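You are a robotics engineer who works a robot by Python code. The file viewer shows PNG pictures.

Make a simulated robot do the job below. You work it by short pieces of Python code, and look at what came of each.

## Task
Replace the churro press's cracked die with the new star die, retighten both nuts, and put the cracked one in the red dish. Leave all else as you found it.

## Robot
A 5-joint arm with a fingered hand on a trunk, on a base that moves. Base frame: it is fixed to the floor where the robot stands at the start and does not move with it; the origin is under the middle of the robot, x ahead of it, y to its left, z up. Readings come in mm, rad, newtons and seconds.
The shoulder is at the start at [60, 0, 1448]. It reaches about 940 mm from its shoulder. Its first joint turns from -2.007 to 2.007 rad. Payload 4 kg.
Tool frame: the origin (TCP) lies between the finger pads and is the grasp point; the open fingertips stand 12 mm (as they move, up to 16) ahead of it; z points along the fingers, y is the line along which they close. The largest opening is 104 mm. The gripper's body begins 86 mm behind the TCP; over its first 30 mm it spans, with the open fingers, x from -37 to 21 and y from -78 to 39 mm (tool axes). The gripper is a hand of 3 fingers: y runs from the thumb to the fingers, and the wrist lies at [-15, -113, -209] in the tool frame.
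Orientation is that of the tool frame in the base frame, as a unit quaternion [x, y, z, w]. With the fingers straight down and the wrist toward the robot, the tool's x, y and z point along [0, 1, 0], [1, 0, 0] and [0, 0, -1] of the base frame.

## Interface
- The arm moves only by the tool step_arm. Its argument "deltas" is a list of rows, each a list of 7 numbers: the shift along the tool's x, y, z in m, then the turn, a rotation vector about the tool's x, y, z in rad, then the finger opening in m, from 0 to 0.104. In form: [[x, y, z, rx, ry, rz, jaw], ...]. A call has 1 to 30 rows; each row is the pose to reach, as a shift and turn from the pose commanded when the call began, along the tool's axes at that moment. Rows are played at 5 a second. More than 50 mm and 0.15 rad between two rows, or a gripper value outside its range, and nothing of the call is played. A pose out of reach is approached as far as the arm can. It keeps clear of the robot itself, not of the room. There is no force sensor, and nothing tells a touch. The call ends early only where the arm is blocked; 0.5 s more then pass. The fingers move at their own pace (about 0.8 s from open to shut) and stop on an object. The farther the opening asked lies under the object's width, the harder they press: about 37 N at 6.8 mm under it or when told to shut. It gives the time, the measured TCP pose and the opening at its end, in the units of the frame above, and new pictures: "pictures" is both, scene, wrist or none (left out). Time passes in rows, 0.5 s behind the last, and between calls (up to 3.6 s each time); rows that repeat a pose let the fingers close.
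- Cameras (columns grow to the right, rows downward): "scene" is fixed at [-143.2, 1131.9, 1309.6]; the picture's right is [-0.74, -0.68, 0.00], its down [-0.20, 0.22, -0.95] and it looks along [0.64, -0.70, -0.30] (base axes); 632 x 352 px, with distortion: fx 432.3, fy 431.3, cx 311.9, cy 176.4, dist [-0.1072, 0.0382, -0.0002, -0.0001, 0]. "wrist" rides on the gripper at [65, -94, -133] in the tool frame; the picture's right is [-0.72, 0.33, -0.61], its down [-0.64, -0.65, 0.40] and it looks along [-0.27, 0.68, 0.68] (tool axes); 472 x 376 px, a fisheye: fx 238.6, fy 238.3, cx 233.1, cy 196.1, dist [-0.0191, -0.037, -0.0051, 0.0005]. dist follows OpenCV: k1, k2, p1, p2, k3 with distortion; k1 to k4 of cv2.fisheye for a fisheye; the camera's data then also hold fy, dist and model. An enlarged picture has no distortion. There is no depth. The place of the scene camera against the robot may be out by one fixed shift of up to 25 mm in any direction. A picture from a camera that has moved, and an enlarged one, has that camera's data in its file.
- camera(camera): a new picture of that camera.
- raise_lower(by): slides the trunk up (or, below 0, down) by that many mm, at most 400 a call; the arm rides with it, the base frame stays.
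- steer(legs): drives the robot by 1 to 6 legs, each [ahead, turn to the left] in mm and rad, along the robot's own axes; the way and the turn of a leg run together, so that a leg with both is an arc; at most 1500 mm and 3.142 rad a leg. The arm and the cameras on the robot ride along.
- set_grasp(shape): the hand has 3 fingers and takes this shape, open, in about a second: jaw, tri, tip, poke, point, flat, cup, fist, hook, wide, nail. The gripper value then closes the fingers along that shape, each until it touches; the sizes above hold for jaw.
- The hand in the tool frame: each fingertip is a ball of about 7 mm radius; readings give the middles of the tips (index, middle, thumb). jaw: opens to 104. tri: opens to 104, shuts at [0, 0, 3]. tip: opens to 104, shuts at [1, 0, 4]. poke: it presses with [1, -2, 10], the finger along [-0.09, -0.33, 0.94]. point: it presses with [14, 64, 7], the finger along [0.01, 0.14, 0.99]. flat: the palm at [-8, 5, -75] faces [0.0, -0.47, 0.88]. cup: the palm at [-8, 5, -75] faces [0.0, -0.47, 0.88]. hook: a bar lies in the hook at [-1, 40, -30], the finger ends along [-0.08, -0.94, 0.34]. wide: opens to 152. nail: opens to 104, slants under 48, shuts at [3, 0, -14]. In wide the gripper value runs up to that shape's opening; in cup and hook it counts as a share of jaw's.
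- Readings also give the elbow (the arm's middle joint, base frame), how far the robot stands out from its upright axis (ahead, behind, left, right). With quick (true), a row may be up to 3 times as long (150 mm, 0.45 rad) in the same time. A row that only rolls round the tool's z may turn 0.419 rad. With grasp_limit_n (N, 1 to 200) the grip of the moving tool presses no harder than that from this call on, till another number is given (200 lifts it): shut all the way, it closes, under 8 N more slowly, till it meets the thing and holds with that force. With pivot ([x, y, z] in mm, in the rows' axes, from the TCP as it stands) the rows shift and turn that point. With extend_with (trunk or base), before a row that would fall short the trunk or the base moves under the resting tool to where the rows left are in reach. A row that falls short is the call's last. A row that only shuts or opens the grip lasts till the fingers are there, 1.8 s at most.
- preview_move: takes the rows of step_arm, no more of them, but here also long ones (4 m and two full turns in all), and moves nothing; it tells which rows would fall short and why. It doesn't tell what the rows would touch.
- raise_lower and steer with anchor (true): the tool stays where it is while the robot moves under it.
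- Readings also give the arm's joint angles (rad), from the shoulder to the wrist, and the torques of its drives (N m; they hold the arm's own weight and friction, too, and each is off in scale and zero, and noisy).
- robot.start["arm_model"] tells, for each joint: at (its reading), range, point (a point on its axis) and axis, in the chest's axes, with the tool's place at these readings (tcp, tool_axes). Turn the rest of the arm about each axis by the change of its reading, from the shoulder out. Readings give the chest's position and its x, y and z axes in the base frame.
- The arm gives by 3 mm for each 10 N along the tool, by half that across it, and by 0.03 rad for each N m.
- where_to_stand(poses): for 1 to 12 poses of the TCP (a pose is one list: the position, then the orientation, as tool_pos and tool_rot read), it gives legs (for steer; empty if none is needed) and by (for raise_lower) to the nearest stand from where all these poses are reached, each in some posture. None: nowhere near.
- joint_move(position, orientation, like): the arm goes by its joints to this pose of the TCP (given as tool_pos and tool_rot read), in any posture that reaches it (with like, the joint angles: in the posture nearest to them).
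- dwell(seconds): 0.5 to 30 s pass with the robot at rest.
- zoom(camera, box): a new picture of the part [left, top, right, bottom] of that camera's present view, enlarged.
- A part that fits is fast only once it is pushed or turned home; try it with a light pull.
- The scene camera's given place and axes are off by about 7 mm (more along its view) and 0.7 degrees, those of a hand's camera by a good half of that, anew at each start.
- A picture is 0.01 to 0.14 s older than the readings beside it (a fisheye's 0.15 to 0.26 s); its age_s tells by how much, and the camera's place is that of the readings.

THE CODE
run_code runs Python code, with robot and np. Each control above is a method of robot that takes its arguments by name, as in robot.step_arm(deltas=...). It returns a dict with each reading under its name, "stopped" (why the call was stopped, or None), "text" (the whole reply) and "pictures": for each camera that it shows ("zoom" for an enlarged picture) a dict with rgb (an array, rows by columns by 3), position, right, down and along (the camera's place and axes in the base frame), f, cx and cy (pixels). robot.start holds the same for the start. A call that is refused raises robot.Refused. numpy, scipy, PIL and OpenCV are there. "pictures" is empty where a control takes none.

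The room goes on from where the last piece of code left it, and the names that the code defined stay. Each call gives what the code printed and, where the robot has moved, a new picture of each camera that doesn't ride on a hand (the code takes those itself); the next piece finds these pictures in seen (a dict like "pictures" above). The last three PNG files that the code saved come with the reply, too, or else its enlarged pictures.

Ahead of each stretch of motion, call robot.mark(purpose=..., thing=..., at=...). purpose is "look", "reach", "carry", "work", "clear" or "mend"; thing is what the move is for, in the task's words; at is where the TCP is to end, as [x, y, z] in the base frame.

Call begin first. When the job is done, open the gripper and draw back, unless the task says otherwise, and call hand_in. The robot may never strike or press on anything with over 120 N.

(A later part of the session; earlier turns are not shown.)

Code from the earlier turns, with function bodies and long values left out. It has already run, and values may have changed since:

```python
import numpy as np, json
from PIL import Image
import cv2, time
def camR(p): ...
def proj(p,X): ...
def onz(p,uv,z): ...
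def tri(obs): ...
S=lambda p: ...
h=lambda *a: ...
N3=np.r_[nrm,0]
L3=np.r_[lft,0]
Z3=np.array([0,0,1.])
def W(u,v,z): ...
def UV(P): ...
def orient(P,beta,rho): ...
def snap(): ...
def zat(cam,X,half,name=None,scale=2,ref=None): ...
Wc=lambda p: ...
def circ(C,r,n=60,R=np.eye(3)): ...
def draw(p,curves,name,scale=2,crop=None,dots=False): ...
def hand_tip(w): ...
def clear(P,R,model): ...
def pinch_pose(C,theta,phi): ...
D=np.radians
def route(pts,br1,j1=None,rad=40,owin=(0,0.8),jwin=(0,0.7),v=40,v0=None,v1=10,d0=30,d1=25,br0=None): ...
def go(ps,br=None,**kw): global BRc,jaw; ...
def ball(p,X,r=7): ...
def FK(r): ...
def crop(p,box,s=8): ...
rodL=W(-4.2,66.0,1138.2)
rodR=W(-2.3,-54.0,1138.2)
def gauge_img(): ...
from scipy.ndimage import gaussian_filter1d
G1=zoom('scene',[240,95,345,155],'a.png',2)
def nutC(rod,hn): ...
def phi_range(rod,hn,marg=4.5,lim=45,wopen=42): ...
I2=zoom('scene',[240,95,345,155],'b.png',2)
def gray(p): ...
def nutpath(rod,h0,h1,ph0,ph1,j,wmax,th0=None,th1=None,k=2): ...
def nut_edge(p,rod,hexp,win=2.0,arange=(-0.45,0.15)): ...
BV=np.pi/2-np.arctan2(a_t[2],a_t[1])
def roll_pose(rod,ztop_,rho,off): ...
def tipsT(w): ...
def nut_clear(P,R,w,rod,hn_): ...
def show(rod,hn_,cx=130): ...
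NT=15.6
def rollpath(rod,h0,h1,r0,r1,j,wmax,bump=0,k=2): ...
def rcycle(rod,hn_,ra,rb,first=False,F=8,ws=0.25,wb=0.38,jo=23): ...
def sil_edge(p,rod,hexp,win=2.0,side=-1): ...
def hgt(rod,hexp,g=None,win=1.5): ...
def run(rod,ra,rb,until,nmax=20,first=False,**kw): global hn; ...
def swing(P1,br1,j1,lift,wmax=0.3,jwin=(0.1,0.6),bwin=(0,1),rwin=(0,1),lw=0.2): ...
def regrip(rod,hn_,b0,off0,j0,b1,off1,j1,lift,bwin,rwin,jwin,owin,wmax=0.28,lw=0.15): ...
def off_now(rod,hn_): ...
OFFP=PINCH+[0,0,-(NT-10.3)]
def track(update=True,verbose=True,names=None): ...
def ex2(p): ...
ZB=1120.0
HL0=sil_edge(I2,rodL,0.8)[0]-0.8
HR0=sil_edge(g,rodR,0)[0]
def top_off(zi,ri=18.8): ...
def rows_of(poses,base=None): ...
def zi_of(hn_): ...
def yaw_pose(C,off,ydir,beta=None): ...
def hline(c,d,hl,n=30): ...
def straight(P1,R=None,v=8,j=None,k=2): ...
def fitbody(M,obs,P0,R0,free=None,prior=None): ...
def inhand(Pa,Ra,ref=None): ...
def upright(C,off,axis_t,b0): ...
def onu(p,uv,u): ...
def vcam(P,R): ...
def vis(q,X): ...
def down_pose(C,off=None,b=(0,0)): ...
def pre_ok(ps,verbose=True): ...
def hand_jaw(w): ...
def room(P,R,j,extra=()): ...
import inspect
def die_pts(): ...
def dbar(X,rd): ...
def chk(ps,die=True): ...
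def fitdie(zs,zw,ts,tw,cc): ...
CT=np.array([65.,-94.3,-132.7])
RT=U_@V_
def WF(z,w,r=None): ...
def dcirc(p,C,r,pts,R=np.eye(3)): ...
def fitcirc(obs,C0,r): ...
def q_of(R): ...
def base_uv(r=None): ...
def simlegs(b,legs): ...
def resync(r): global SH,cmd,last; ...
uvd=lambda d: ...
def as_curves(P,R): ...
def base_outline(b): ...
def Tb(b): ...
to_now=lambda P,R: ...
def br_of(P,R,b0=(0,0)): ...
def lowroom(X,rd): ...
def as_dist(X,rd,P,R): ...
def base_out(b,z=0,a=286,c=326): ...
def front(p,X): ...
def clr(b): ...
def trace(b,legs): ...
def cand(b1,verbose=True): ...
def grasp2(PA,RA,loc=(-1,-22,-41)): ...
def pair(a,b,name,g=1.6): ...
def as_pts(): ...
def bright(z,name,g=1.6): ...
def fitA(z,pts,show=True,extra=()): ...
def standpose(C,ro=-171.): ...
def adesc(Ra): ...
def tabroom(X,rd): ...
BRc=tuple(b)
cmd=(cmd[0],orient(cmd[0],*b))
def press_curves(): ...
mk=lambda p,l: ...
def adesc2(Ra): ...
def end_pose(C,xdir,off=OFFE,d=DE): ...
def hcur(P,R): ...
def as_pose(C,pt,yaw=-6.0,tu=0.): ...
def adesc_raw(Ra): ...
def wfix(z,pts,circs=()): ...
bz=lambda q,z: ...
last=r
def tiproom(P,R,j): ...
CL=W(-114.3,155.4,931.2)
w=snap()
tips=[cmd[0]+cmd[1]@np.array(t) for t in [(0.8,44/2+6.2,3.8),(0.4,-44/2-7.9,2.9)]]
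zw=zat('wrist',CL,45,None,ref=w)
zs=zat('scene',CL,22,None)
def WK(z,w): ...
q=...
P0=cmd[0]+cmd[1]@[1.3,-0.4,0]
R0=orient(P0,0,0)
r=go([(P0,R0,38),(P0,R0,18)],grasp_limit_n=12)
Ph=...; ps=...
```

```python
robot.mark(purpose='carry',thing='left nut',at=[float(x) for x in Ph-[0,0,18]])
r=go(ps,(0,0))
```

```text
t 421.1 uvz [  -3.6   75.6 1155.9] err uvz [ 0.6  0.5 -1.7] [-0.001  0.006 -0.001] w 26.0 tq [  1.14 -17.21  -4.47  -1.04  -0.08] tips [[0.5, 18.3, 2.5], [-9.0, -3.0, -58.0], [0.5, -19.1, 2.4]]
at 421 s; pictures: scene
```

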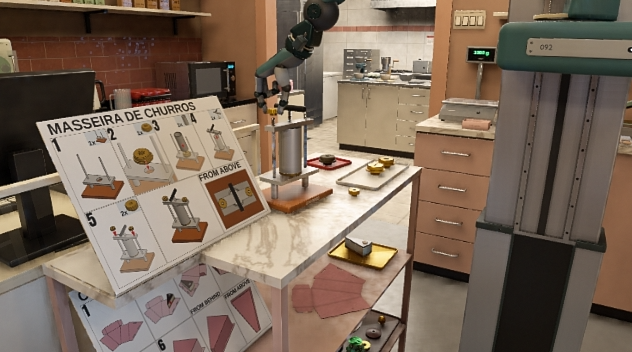

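```python
w=snap();topn=bz(rodL,ZB+23.7+NT)
cv=[circ(topn,14.2),circ(topn,4.5),circ(topn-[0,0,NT],8),circ(rodL,3)]
zw=zat('wrist',topn-[0,0,10],45,None,ref=w);q=WK(zw,w);draw(q,cv,'z0.png')
zs=zat('scene',topn-[0,0,14],20,None);draw(S(zs),cv,'z1.png')
```

```text
at 421 s; pictures: z0.png, z1.png
```

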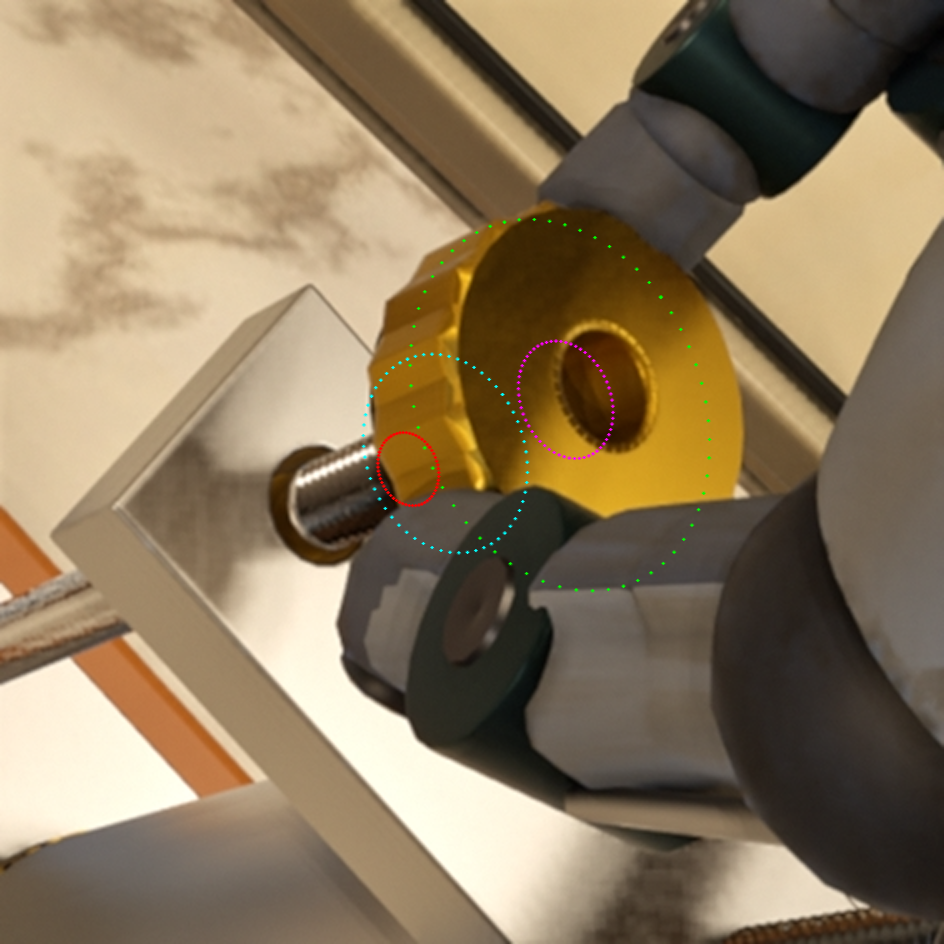

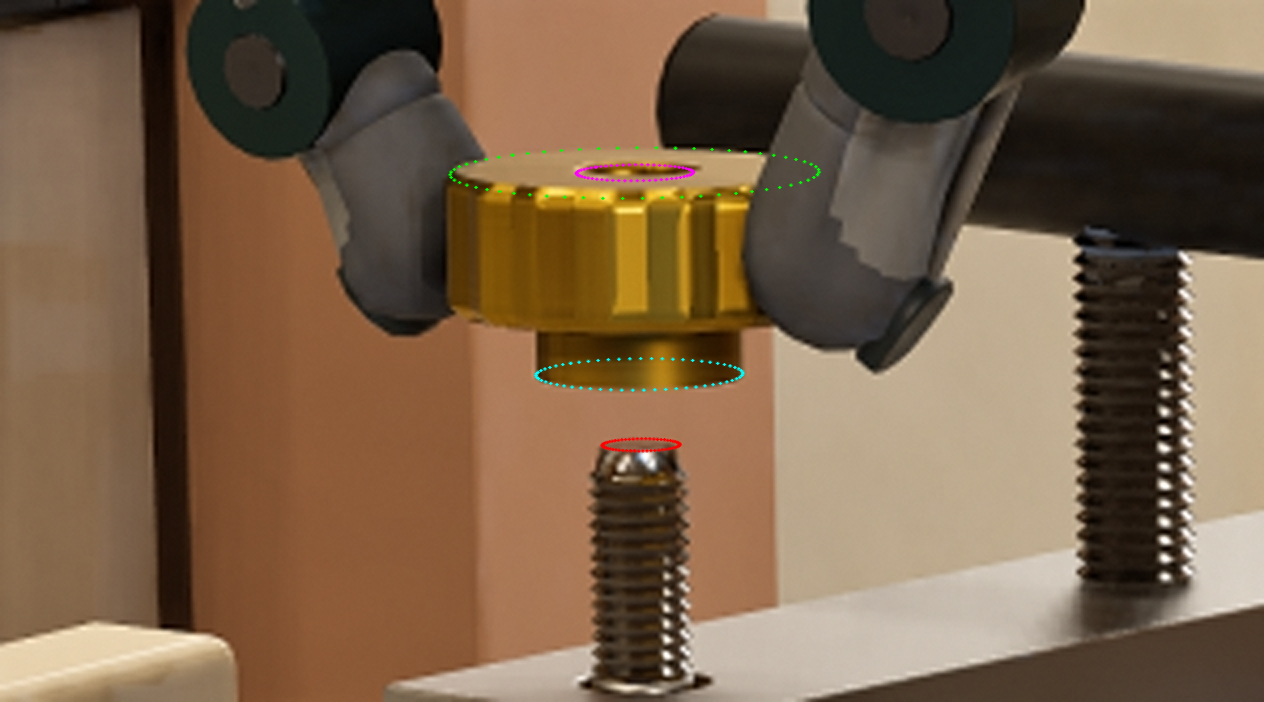

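```python
for q in (Wc(zw),WK(zw,w)):
    Xn,e=tri([(q,h(605,386)),(S(zs),h(639,168))]);Xr,e2=tri([(q,h(322,505)),(S(zs),h(644,686))])
    print(UV(Xn).round(1),np.round(e,2),UV(Xr).round(1),np.round(e2,2),'rod model',UV(rodL).round(1),'diff',uvd(Xn-Xr).round(1),'in tool',(cmd[1].T@(Xn-cmd[0])).round(1))
draw(q,[circ(Xn,14.2),circ(Xn-[0,0,11],15),circ(Xr,4),circ(Xr,5.2),np.linspace(Xr,Xr-[0,0,60],20)],'z0.png')
```

```text
[  -5.8   75.5 1160. ] [0.76 0.76] [  -4.9   75.3 1119.5] [0.82 0.82] rod model [  -5.7   74.9 1138.2] diff [-0.9  0.2 40.5] in tool [ 0.6 -1.6 -2.4]
[  -3.4   72.4 1159.5] [0.86 0.86] [  -2.7   72.4 1118.9] [0.89 0.89] rod model [  -5.7   74.9 1138.2] diff [-0.7 -0.  40.6] in tool [-2.8  0.5 -1.9]
at 421 s; pictures: z0.png
```

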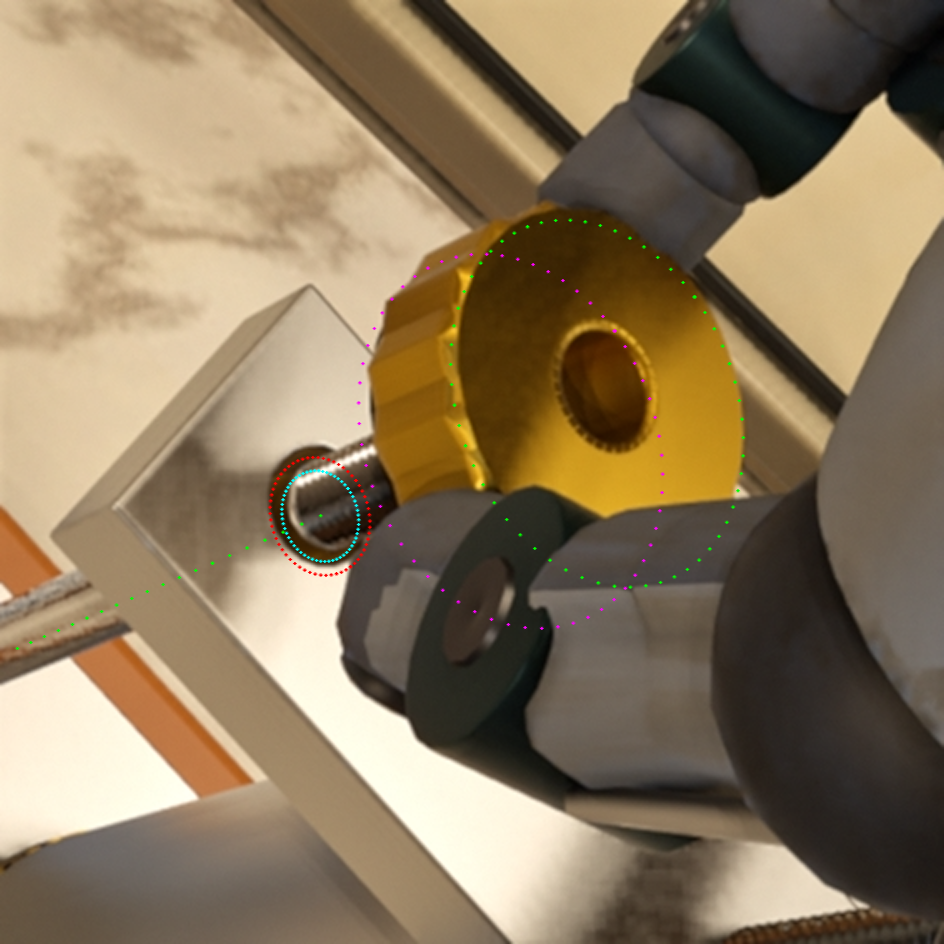

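```python
P0=cmd[0].copy()
seq=[(0.6,1.5),(1,4),(1,7),(1,10.5),(1,14),(1,17),(1,18.6),(1,19.2)]
r=go([(P0+0.6*t*N3-[0,0,k],cmd[1],18) for t,k in seq])
```

```text
t 422.8 uvz [  -3.5   75.9 1136.4] err uvz [ 0.1  0.8 -2. ] [-0.001  0.006 -0.001] w 26.0 tq [  1.68 -18.13  -5.05  -1.4   -0.06] tips [[0.5, 18.3, 2.5], [-9.0, -3.0, -58.0], [0.6, -19.8, 1.7]]
at 423 s; pictures: scene
```

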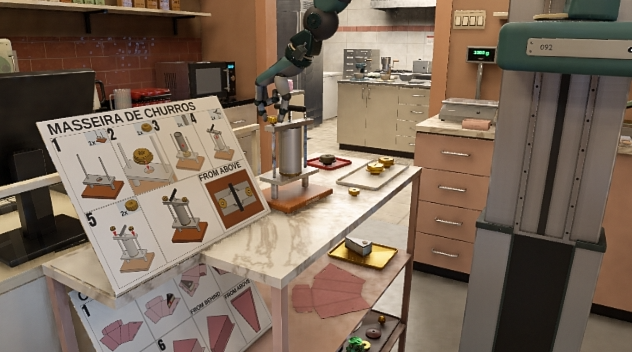

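```python
g,J=show(rodL,5.3,130)
print(hgt(rodL,5.3,g),track(),phi_range(rodL,5.3),phi_range(rodL,0.2),phi_range(rodR,5.3),phi_range(rodR,0.2))
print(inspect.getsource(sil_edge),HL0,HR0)
for rod,rr in ((rodL,range(-171,60,15)),(rodR,range(-50,172,15))):
    print([(ro,float(min(clear(*roll_pose(rod,ZB+NT+hh,D(ro),top_off(zi_of(hh))),hand_tip(w_))[1:].min() for hh in (0.5,5.3) for w_ in (8,23)))) for ro in rr])
```

```text
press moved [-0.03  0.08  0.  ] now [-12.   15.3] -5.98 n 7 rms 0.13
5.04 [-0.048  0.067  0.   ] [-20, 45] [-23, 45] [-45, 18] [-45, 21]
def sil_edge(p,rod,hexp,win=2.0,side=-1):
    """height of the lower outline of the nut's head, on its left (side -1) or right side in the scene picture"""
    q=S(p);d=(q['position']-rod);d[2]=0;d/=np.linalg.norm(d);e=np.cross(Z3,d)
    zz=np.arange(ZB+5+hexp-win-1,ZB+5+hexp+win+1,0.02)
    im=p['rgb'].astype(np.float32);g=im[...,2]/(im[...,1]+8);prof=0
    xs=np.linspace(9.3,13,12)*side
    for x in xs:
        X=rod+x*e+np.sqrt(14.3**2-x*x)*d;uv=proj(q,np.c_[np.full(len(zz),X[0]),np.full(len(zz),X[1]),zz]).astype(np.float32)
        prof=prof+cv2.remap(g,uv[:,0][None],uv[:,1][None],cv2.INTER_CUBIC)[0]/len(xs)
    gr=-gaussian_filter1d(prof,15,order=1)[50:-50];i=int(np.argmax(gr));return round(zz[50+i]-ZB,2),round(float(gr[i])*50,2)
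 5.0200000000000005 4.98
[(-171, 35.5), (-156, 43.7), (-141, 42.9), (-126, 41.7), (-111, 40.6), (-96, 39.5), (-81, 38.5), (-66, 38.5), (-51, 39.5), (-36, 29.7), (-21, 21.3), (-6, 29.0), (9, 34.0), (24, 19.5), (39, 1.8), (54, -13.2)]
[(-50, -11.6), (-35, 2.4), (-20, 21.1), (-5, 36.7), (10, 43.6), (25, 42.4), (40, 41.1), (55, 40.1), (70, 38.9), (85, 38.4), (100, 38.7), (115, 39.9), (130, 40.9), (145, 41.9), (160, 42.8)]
at 423 s; pictures: b.png, a.png
```

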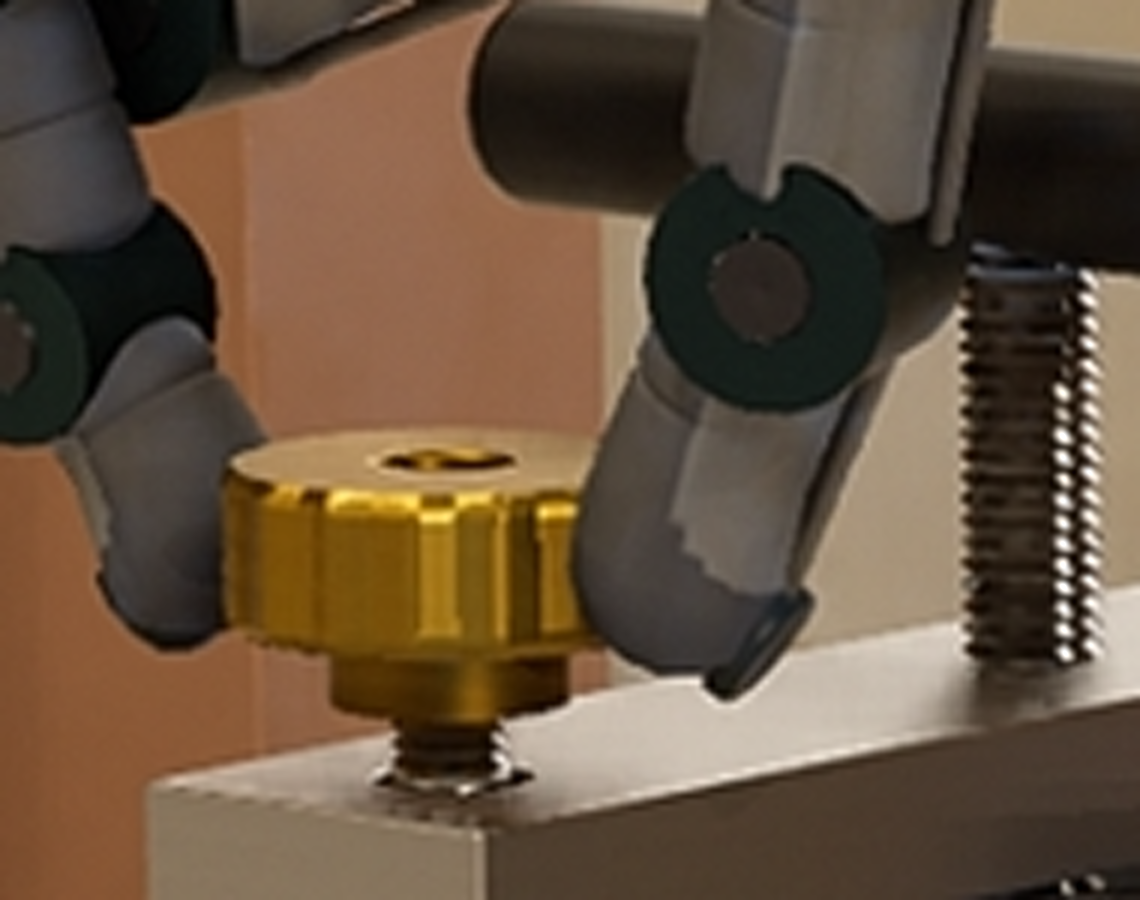

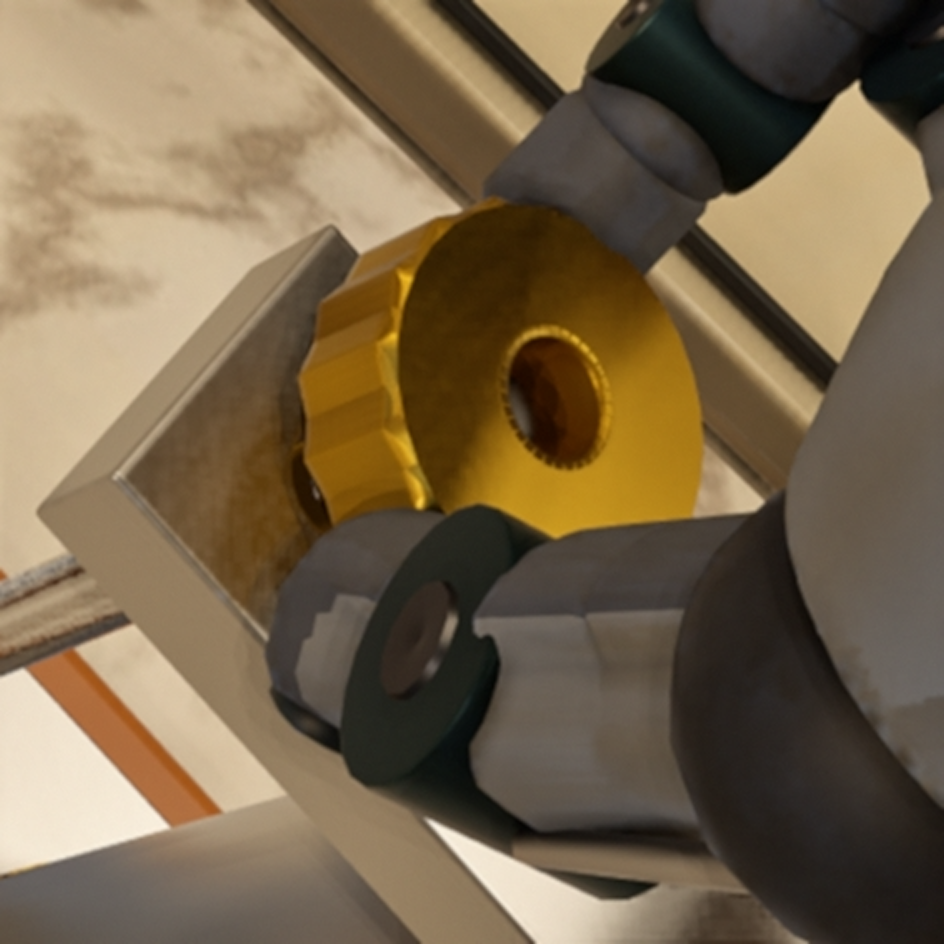

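```python
hn=5.1
def to_long(rod,hn_,ro,j0=40,lift=11):
    return regrip(rod,hn_,BRc,off_now(rod,hn_),j0,(BV,D(ro)),top_off(zi_of(hn_)),23,lift,(0.12,0.6),(0.15,1.0),(0.25,0.6),(0.1,0.6),wmax=0.3,lw=0.18)
ps=to_long(rodL,hn,-166)
for P,R,j in ps: print(UV(P).round(0),round(j),nut_clear(P,R,j,rodL,hn),clear(P,R,hand_tip(j)))
print(len(ps),pre_ok(ps))
```

```text
[  -4.   75. 1141.] 40 3.2 [13.5 35.2 40.  65.3]
[  -4.   75. 1147.] 40 3.5 [18.7 35.7 42.6 67.5]
[  -3.   76. 1150.] 40 5.4 [20.2 32.7 42.9 64.8]
[  -2.   77. 1151.] 40 7.0 [16.6 31.5 37.9 62.2]
[  -1.   79. 1151.] 36 5.6 [12.3 31.  35.8 58.7]
[  -2.   82. 1151.] 32 3.5 [10.7 32.1 35.9 57.1]
[  -3.   85. 1151.] 27 1.9 [10.6 34.8 37.9 63. ]
[  -6.   86. 1151.] 23 1.2 [10.5 37.5 40.5 75.1]
[  -9.   86. 1151.] 23 1.2 [ 9.7 38.9 42.2 88.5]
[ -12.   84. 1151.] 23 1.2 [ 8.9 40.9 44.1 95.7]
[ -15.   82. 1151.] 23 1.2 [ 9.5 42.1 45.5 98.4]
[ -16.   79. 1145.] 23 1.2 [ 6.2 43.4 46.4 94.8]
[ -17.   77. 1141.] 23 1.4 [ 3.7 44.4 47.3 92. ]
[ -17.   76. 1140.] 23 0.6 [ 3.2 40.3 47.6 90.8]
14 True
at 423 s; pictures: scene
```

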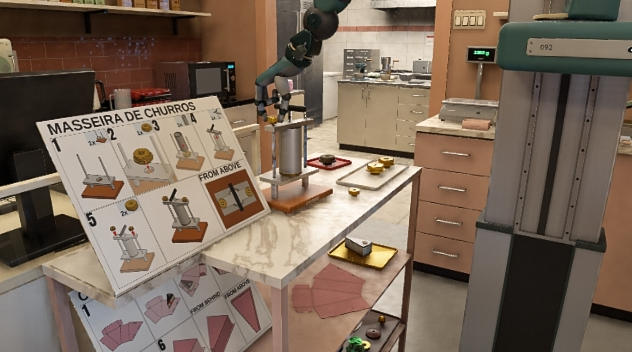

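```python
robot.mark(purpose='work',thing='left nut',at=[float(x) for x in nutC(rodL,0)])
r=go([(cmd[0],cmd[1],40)]+ps,(BV,D(-166)),quick=True)
r,hp=rcycle(rodL,hn,-166,30,first=True)
print(r['width'],r['fingertips'],track(verbose=True),hp,hgt(rodL,hp))
g,J=show(rodL,hp,130)
```

```text
t 426.9 uvz [ -17.3   76.2 1138.1] err uvz [-0.3  0.  -1.7] [-0.001  0.002  0.   ] w 21.6 tq [  0.59 -18.11  -4.71  -0.04  -0.04] tips [[0.0, 18.5, 3.8], [-8.3, -3.5, -47.3], [-0.4, -19.4, 2.7]]
press moved [-0.  0. -0.] now [-12.   15.3] -5.98 n 7 rms 0.09
6.8 [[0.4, 10.1, 4.8], [-8.0, -2.5, -54.6], [0.6, -11.9, 3.6]] [-0.005  0.004 -0.   ] 4.419444444444444 5.0
at 431 s; pictures: scene, b.png, a.png
```

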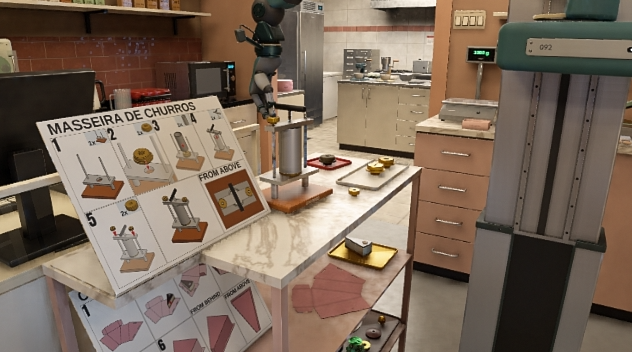

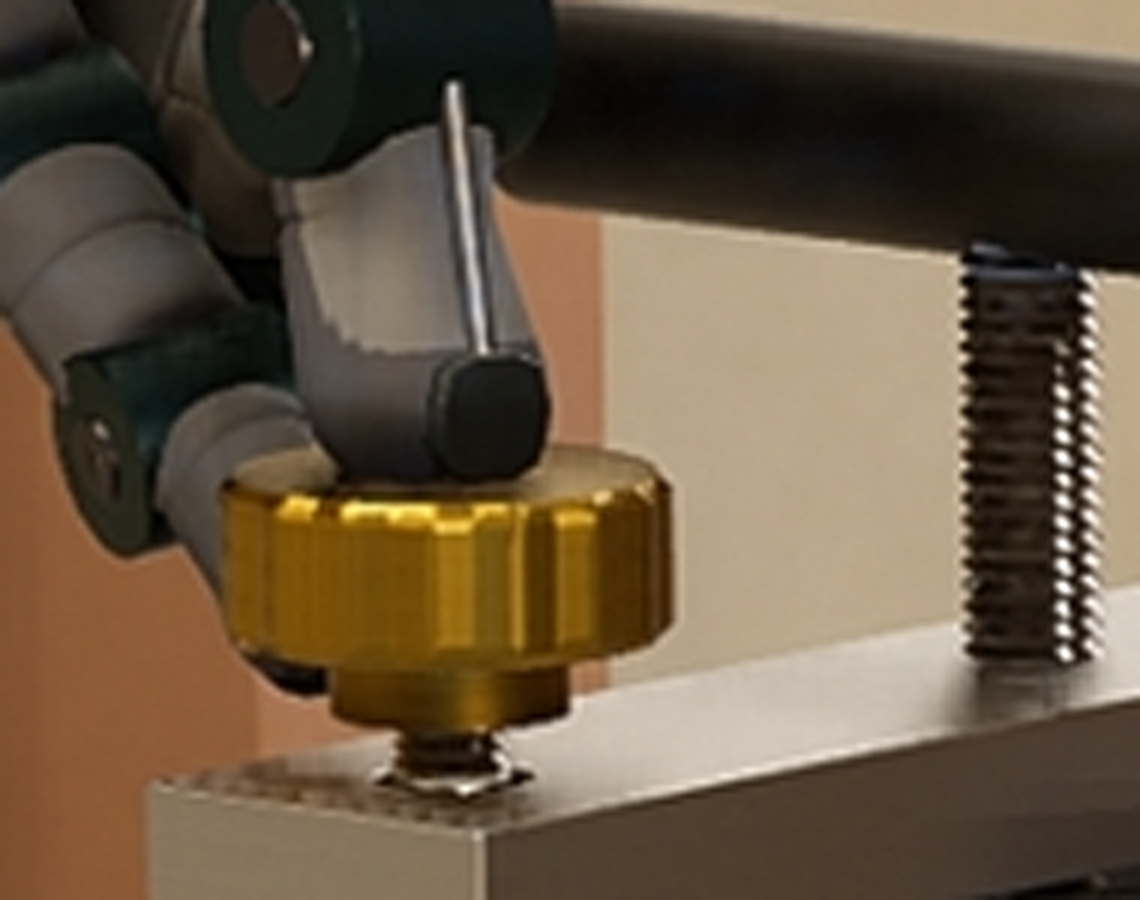

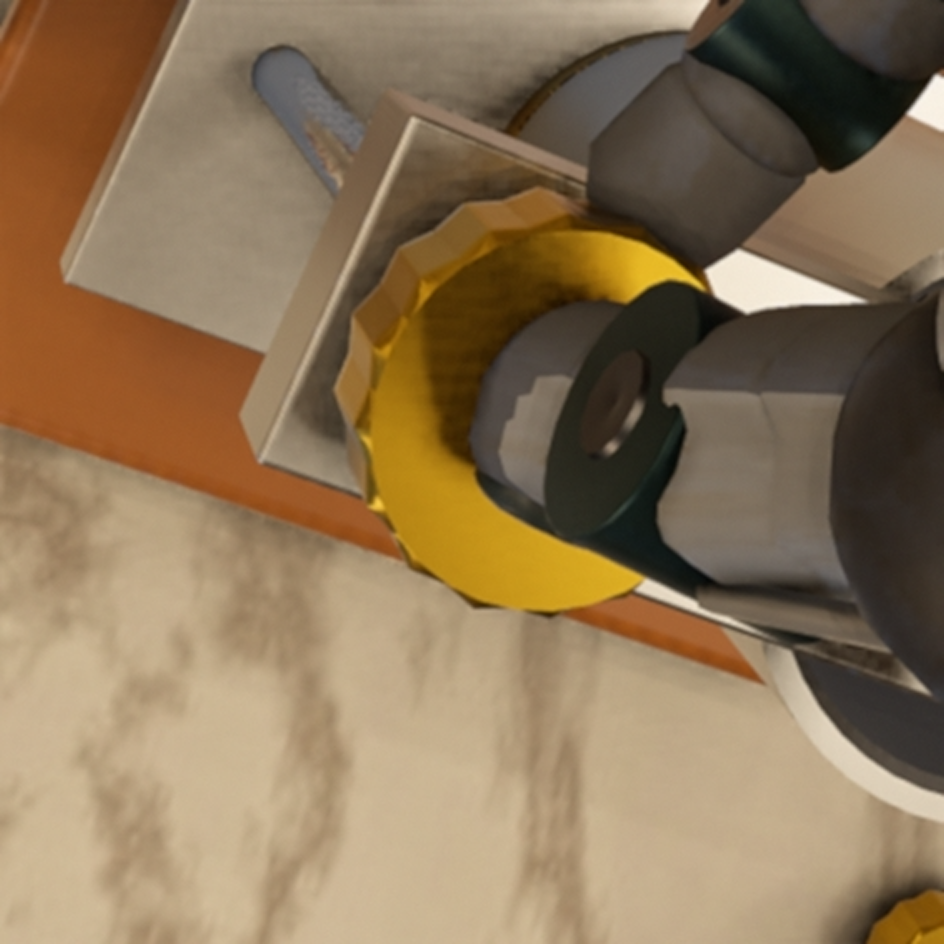

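```python
hn=5.0
r,hp=rcycle(rodL,hn,-166,30)
print(r['width'],r['fingertips'],track(verbose=True),hp,hgt(rodL,hp))
g,J=show(rodL,hp,130)
```

```text
press moved [-0.04  0.04 -0.  ] now [-12.1  15.4] -5.98 n 7 rms 0.11
4.0 [[0.9, 9.3, 5.1], [-9.4, -2.4, -53.8], [-0.4, -11.8, 3.2]] [-0.043  0.027 -0.   ] 4.319444444444445 2.8
at 438 s; pictures: scene, b.png, a.png
```

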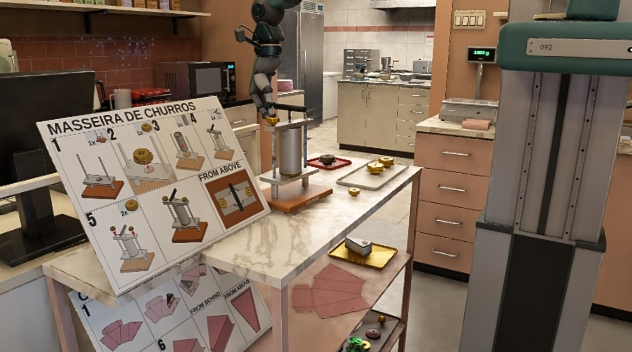

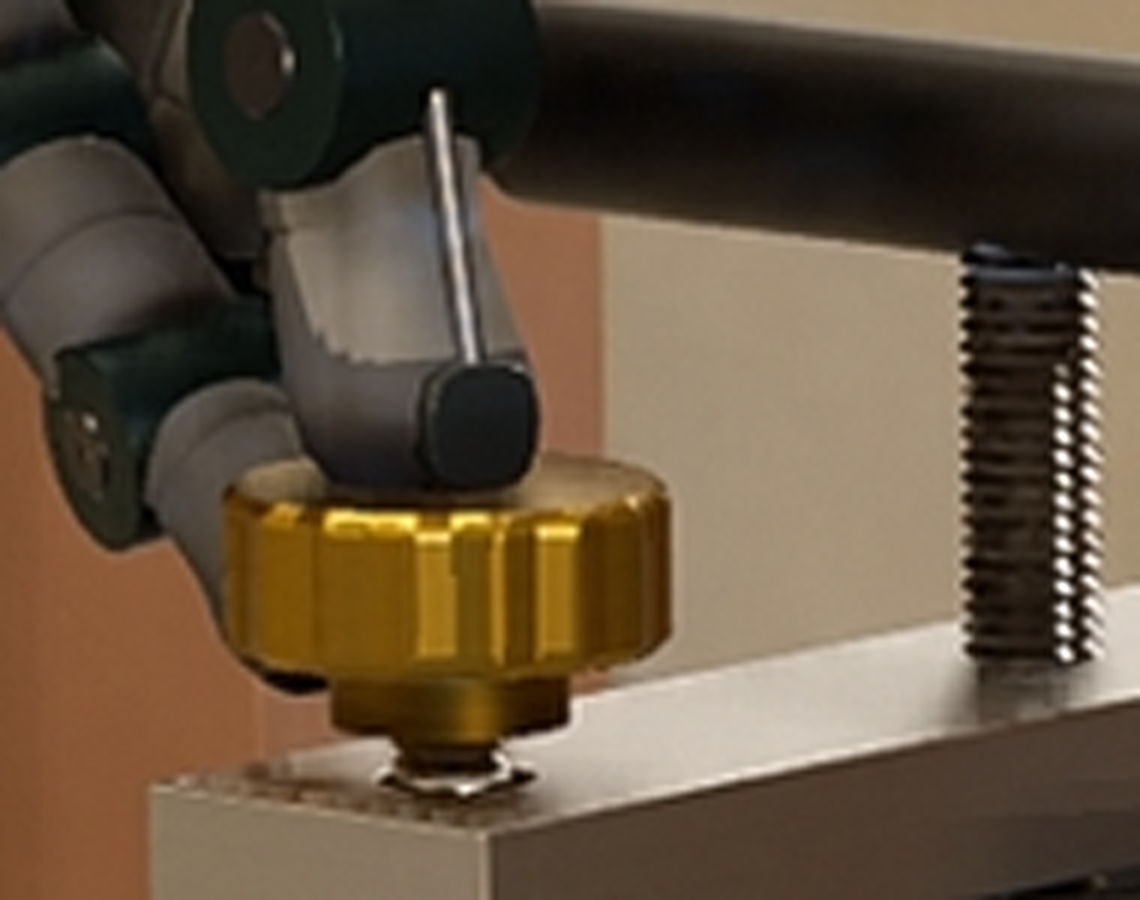

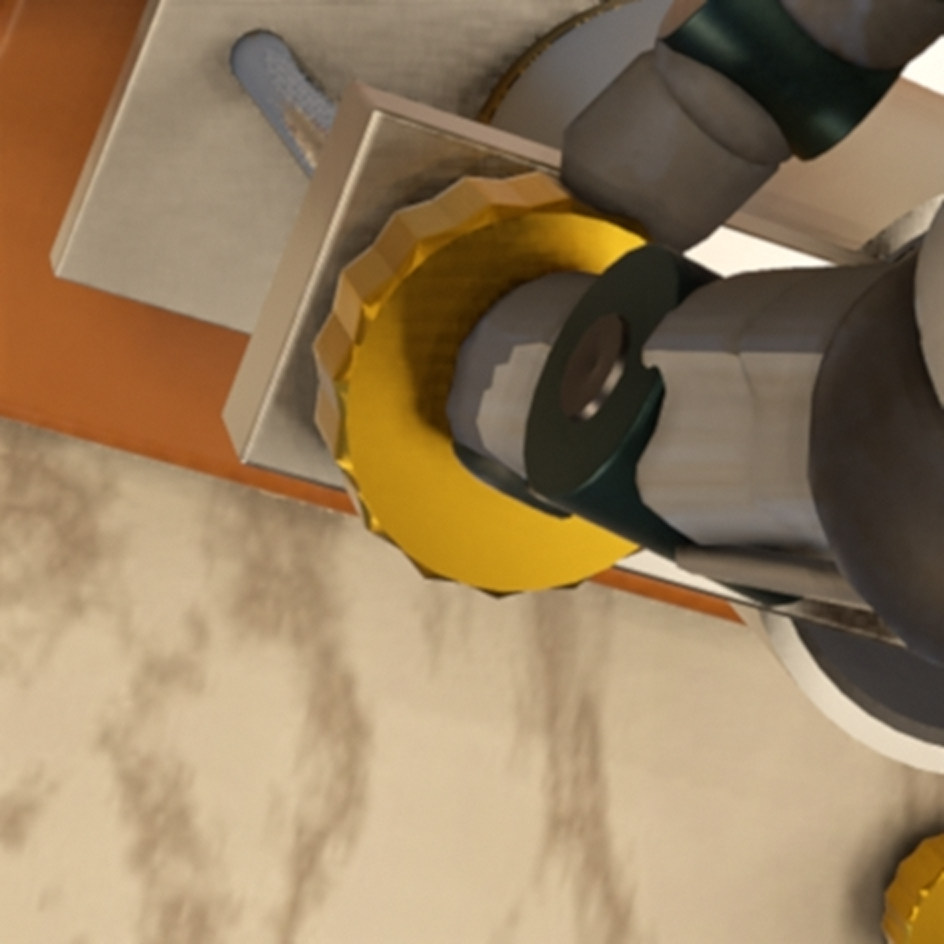

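```python
print(sil_edge(g,rodL,4.3,1.2,+1),sil_edge(g,rodL,4.3,1.0,-1))
def hgt(rod,hexp,g=None,win=0.8,side=None):
    g=gauge_img() if g is None else g
    side=(+1 if np.allclose(rod,rodL) else -1) if side is None else side
    z,q=sil_edge(g,rod,hexp,win,side);return round(float(z-5.0),2)
hn=hgt(rodL,4.3,g);print(hn)
if abs(hn-4.3)<0.35: run(rodL,-166,30,1.0,nmax=5)
print(hn)
g,J=show(rodL,hn,130)
```

```text
(np.float64(8.96), 0.51) (np.float64(9.48), 0.26)
3.96
0 t 445.6 planned 3.28 seen 2.48 press [ 0.04  -0.024 -0.   ] w 3.5 err [4.6 0.6 1. ]
check
2.48
at 446 s; pictures: scene, b.png, a.png
```

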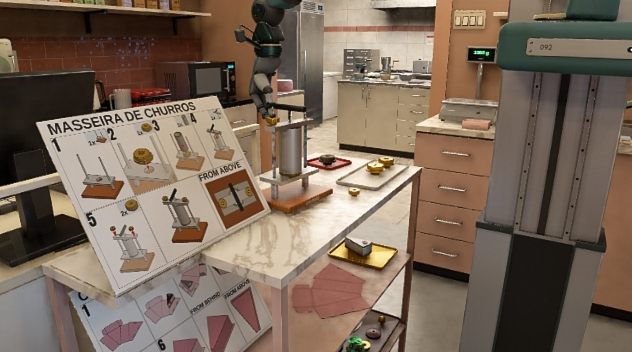

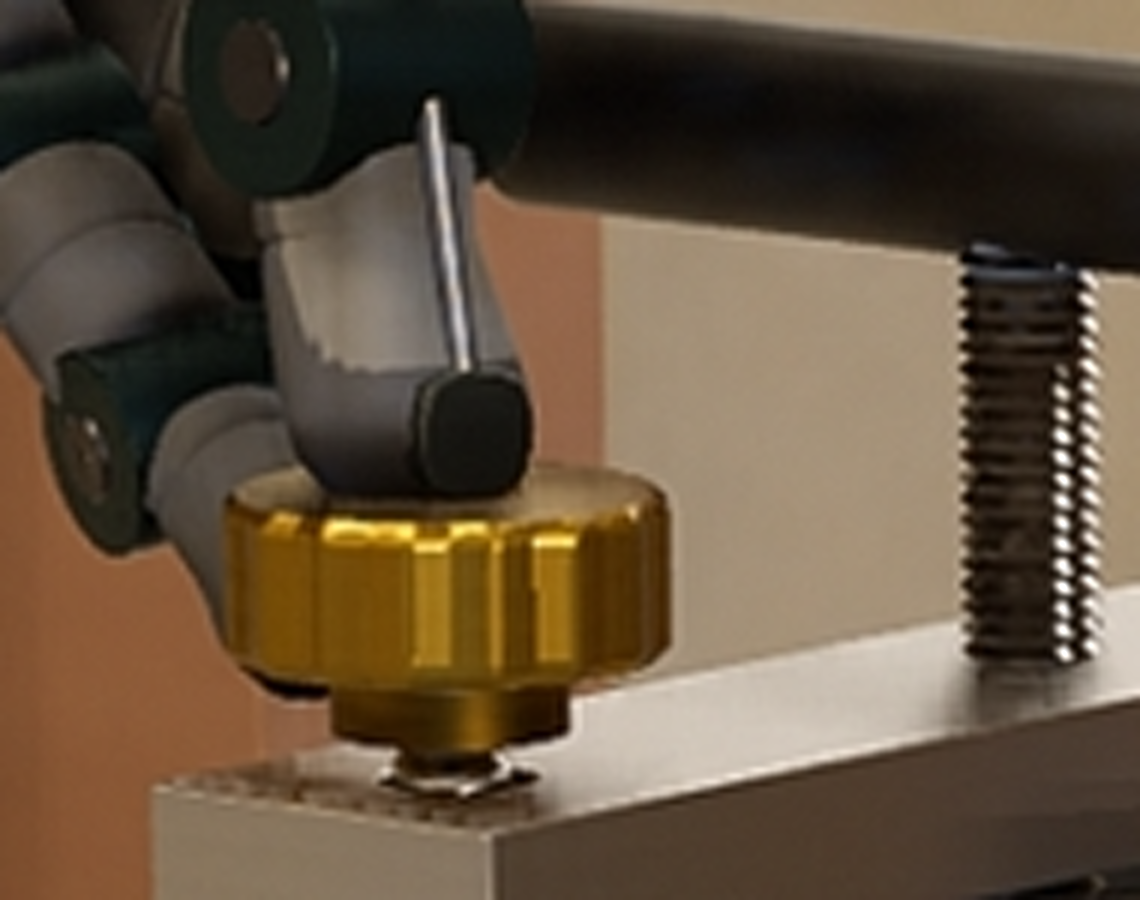

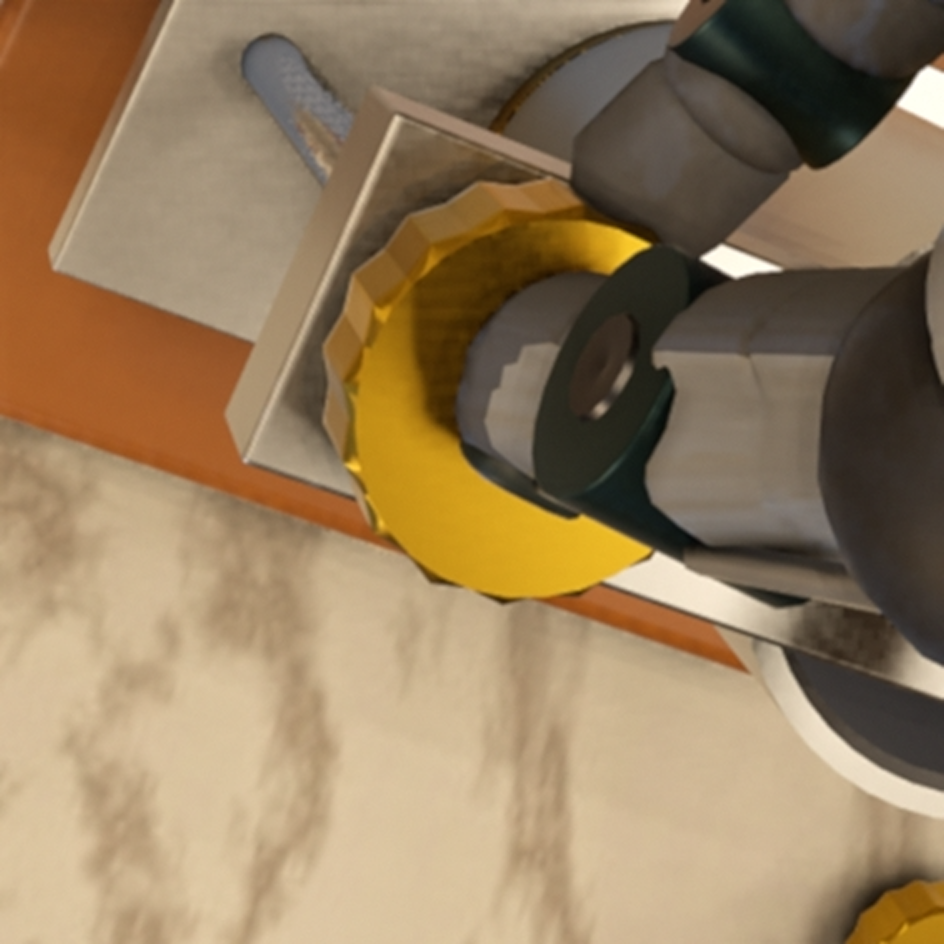

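```python
def front_edge(p,rod,r_,z0,z1,xs,chan):
    q=S(p);d=(q['position']-rod);d[2]=0;d/=np.linalg.norm(d);e=np.cross(Z3,d)
    zz=np.arange(z0-1,z1+1,0.02);im=p['rgb'].astype(np.float32)
    g_=np.log(im[...,0]+im[...,1]+10) if chan=='lum' else -im[...,2]/(im[...,1]+8)
    prof=0
    for x in xs:
        X=rod+x*e+np.sqrt(r_**2-x*x)*d;uv=proj(q,np.c_[np.full(len(zz),X[0]),np.full(len(zz),X[1]),zz]).astype(np.float32)
        prof=prof+cv2.remap(g_,uv[:,0][None],uv[:,1][None],cv2.INTER_CUBIC)[0]/len(xs)
    gr=gaussian_filter1d(prof,12,order=1)[50:-50];i=int(np.argmax(gr));return round(zz[50+i]-ZB,2),round(float(gr[i])*50,2)
print('head',front_edge(g,rodL,14.5,ZB+6,ZB+11,np.linspace(-7,7,25),'lum'))
print('collar',front_edge(g,rodL,8,ZB+1.5,ZB+5,np.r_[np.linspace(-7.3,-5,6),np.linspace(5,7.3,6)],'col'))
cands=[k for k,v in globals().items() if isinstance(v,dict) and 'rgb' in v and v['rgb'].shape==g['rgb'].shape and np.allclose(v['position'],g['position']) and abs(v['f']-g['f'])<1 and np.allclose(v['along'],g['along'],atol=1e-4)]
print(cands)
for k in cands:
    print(k,[front_edge(globals()[k],rd_,14.5,ZB+3.5,ZB+11.5,np.linspace(-7,7,25),'lum') for rd_ in (rodL,rodR)])
```

```text
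head (np.float64(8.04), 0.47)
collar (np.float64(3.28), 1.03)
['C2', 'D2', 'E2', 'F2', 'G1', 'I2', 'g', 'N1']
C2 [(np.float64(7.54), 0.48), (np.float64(7.86), 0.32)]
D2 [(np.float64(7.5), 0.45), (np.float64(8.0), 0.4)]
E2 [(np.float64(7.62), 0.54), (np.float64(8.42), 0.31)]
F2 [(np.float64(5.72), 0.61), (np.float64(5.78), 0.47)]
G1 [(np.float64(5.72), 0.62), (np.float64(5.76), 0.48)]
I2 [(np.float64(5.78), 0.86), (np.float64(5.72), 0.7)]
g [(np.float64(3.66), 0.5), (np.float64(7.62), 0.19)]
N1 [(np.float64(6.58), 0.13), (np.float64(7.58), 0.15)]
at 446 s; pictures: none, as the robot has not moved
```

```python
im=np.hstack([crop(G1,(140,105,260,200),5),crop(g,(140,105,260,200),5)]);im2=np.hstack([crop(G1,(340,70,460,165),5),crop(I2,(340,70,460,165),5)])
Image.fromarray(np.vstack([im,im2])).save('b.png')
for k in ('G1','I2','F2','g'):
    print(k,[front_edge(globals()[k],rd_,14.5,ZB+(4 if k!='g' else 7),ZB+(6.8 if k!='g' else 9.5),np.linspace(-7,7,25),'lum') for rd_ in (rodL,rodR)])
```

```text
G1 [(np.float64(5.72), 0.62), (np.float64(5.76), 0.48)]
I2 [(np.float64(5.78), 0.86), (np.float64(5.72), 0.7)]
F2 [(np.float64(5.72), 0.61), (np.float64(5.78), 0.47)]
g [(np.float64(8.04), 0.47), (np.float64(7.62), 0.19)]
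at 446 s; pictures: b.png
```

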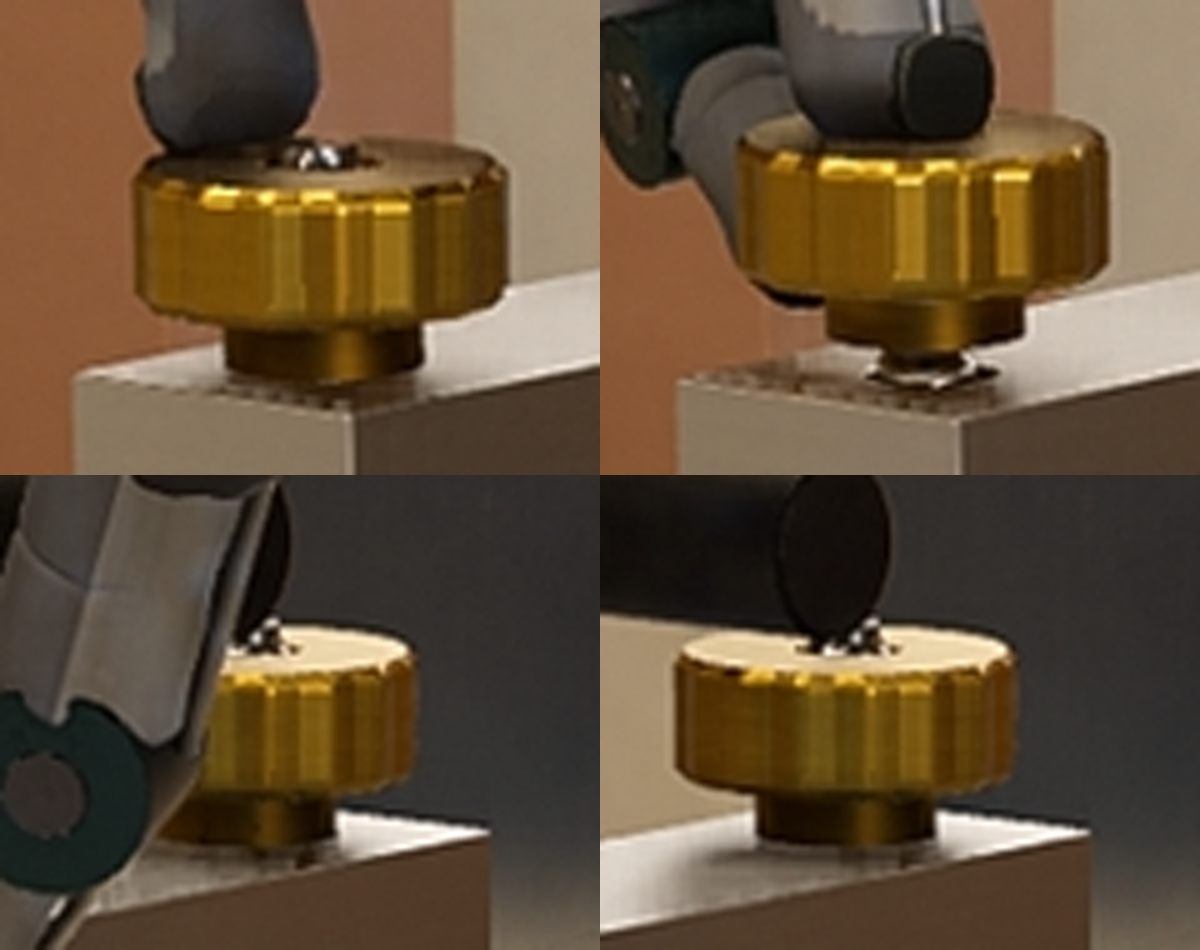

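```python
def hgt(rod,hexp,g=None,win=0.9):
    g=gauge_img() if g is None else g
    z,q=front_edge(g,rod,14.5,ZB+5+hexp-win,ZB+5+hexp+win,np.linspace(-7,7,25),'lum');return round(float(z-5.0),2)
hn=3.05
run(rodL,-166,30,0.55,nmax=4)
print(hn)
g,J=show(rodL,hn,130)
```

```text
0 t 453.3 planned 2.37 seen 2.47 press [-0.02  -0.001  0.   ] w 6.8 err [4.5 1.1 1. ]
1 t 460.5 planned 1.74 seen 1.76 press [ 0.014  0.009 -0.   ] w 10.1 err [4.4 1.5 0.2]
2 t 468.5 planned 1.07 seen 1.21 press [-0.016 -0.002  0.   ] w 9.5 err [ 4.3  1.6 -0.2]
3 t 476.6 planned 0.46 seen 0.54 press [ 0.039 -0.047  0.   ] w 8.1 err [4.3 0.5 0.4]
0.4994791666666666
at 477 s; pictures: scene, b.png, a.png
```

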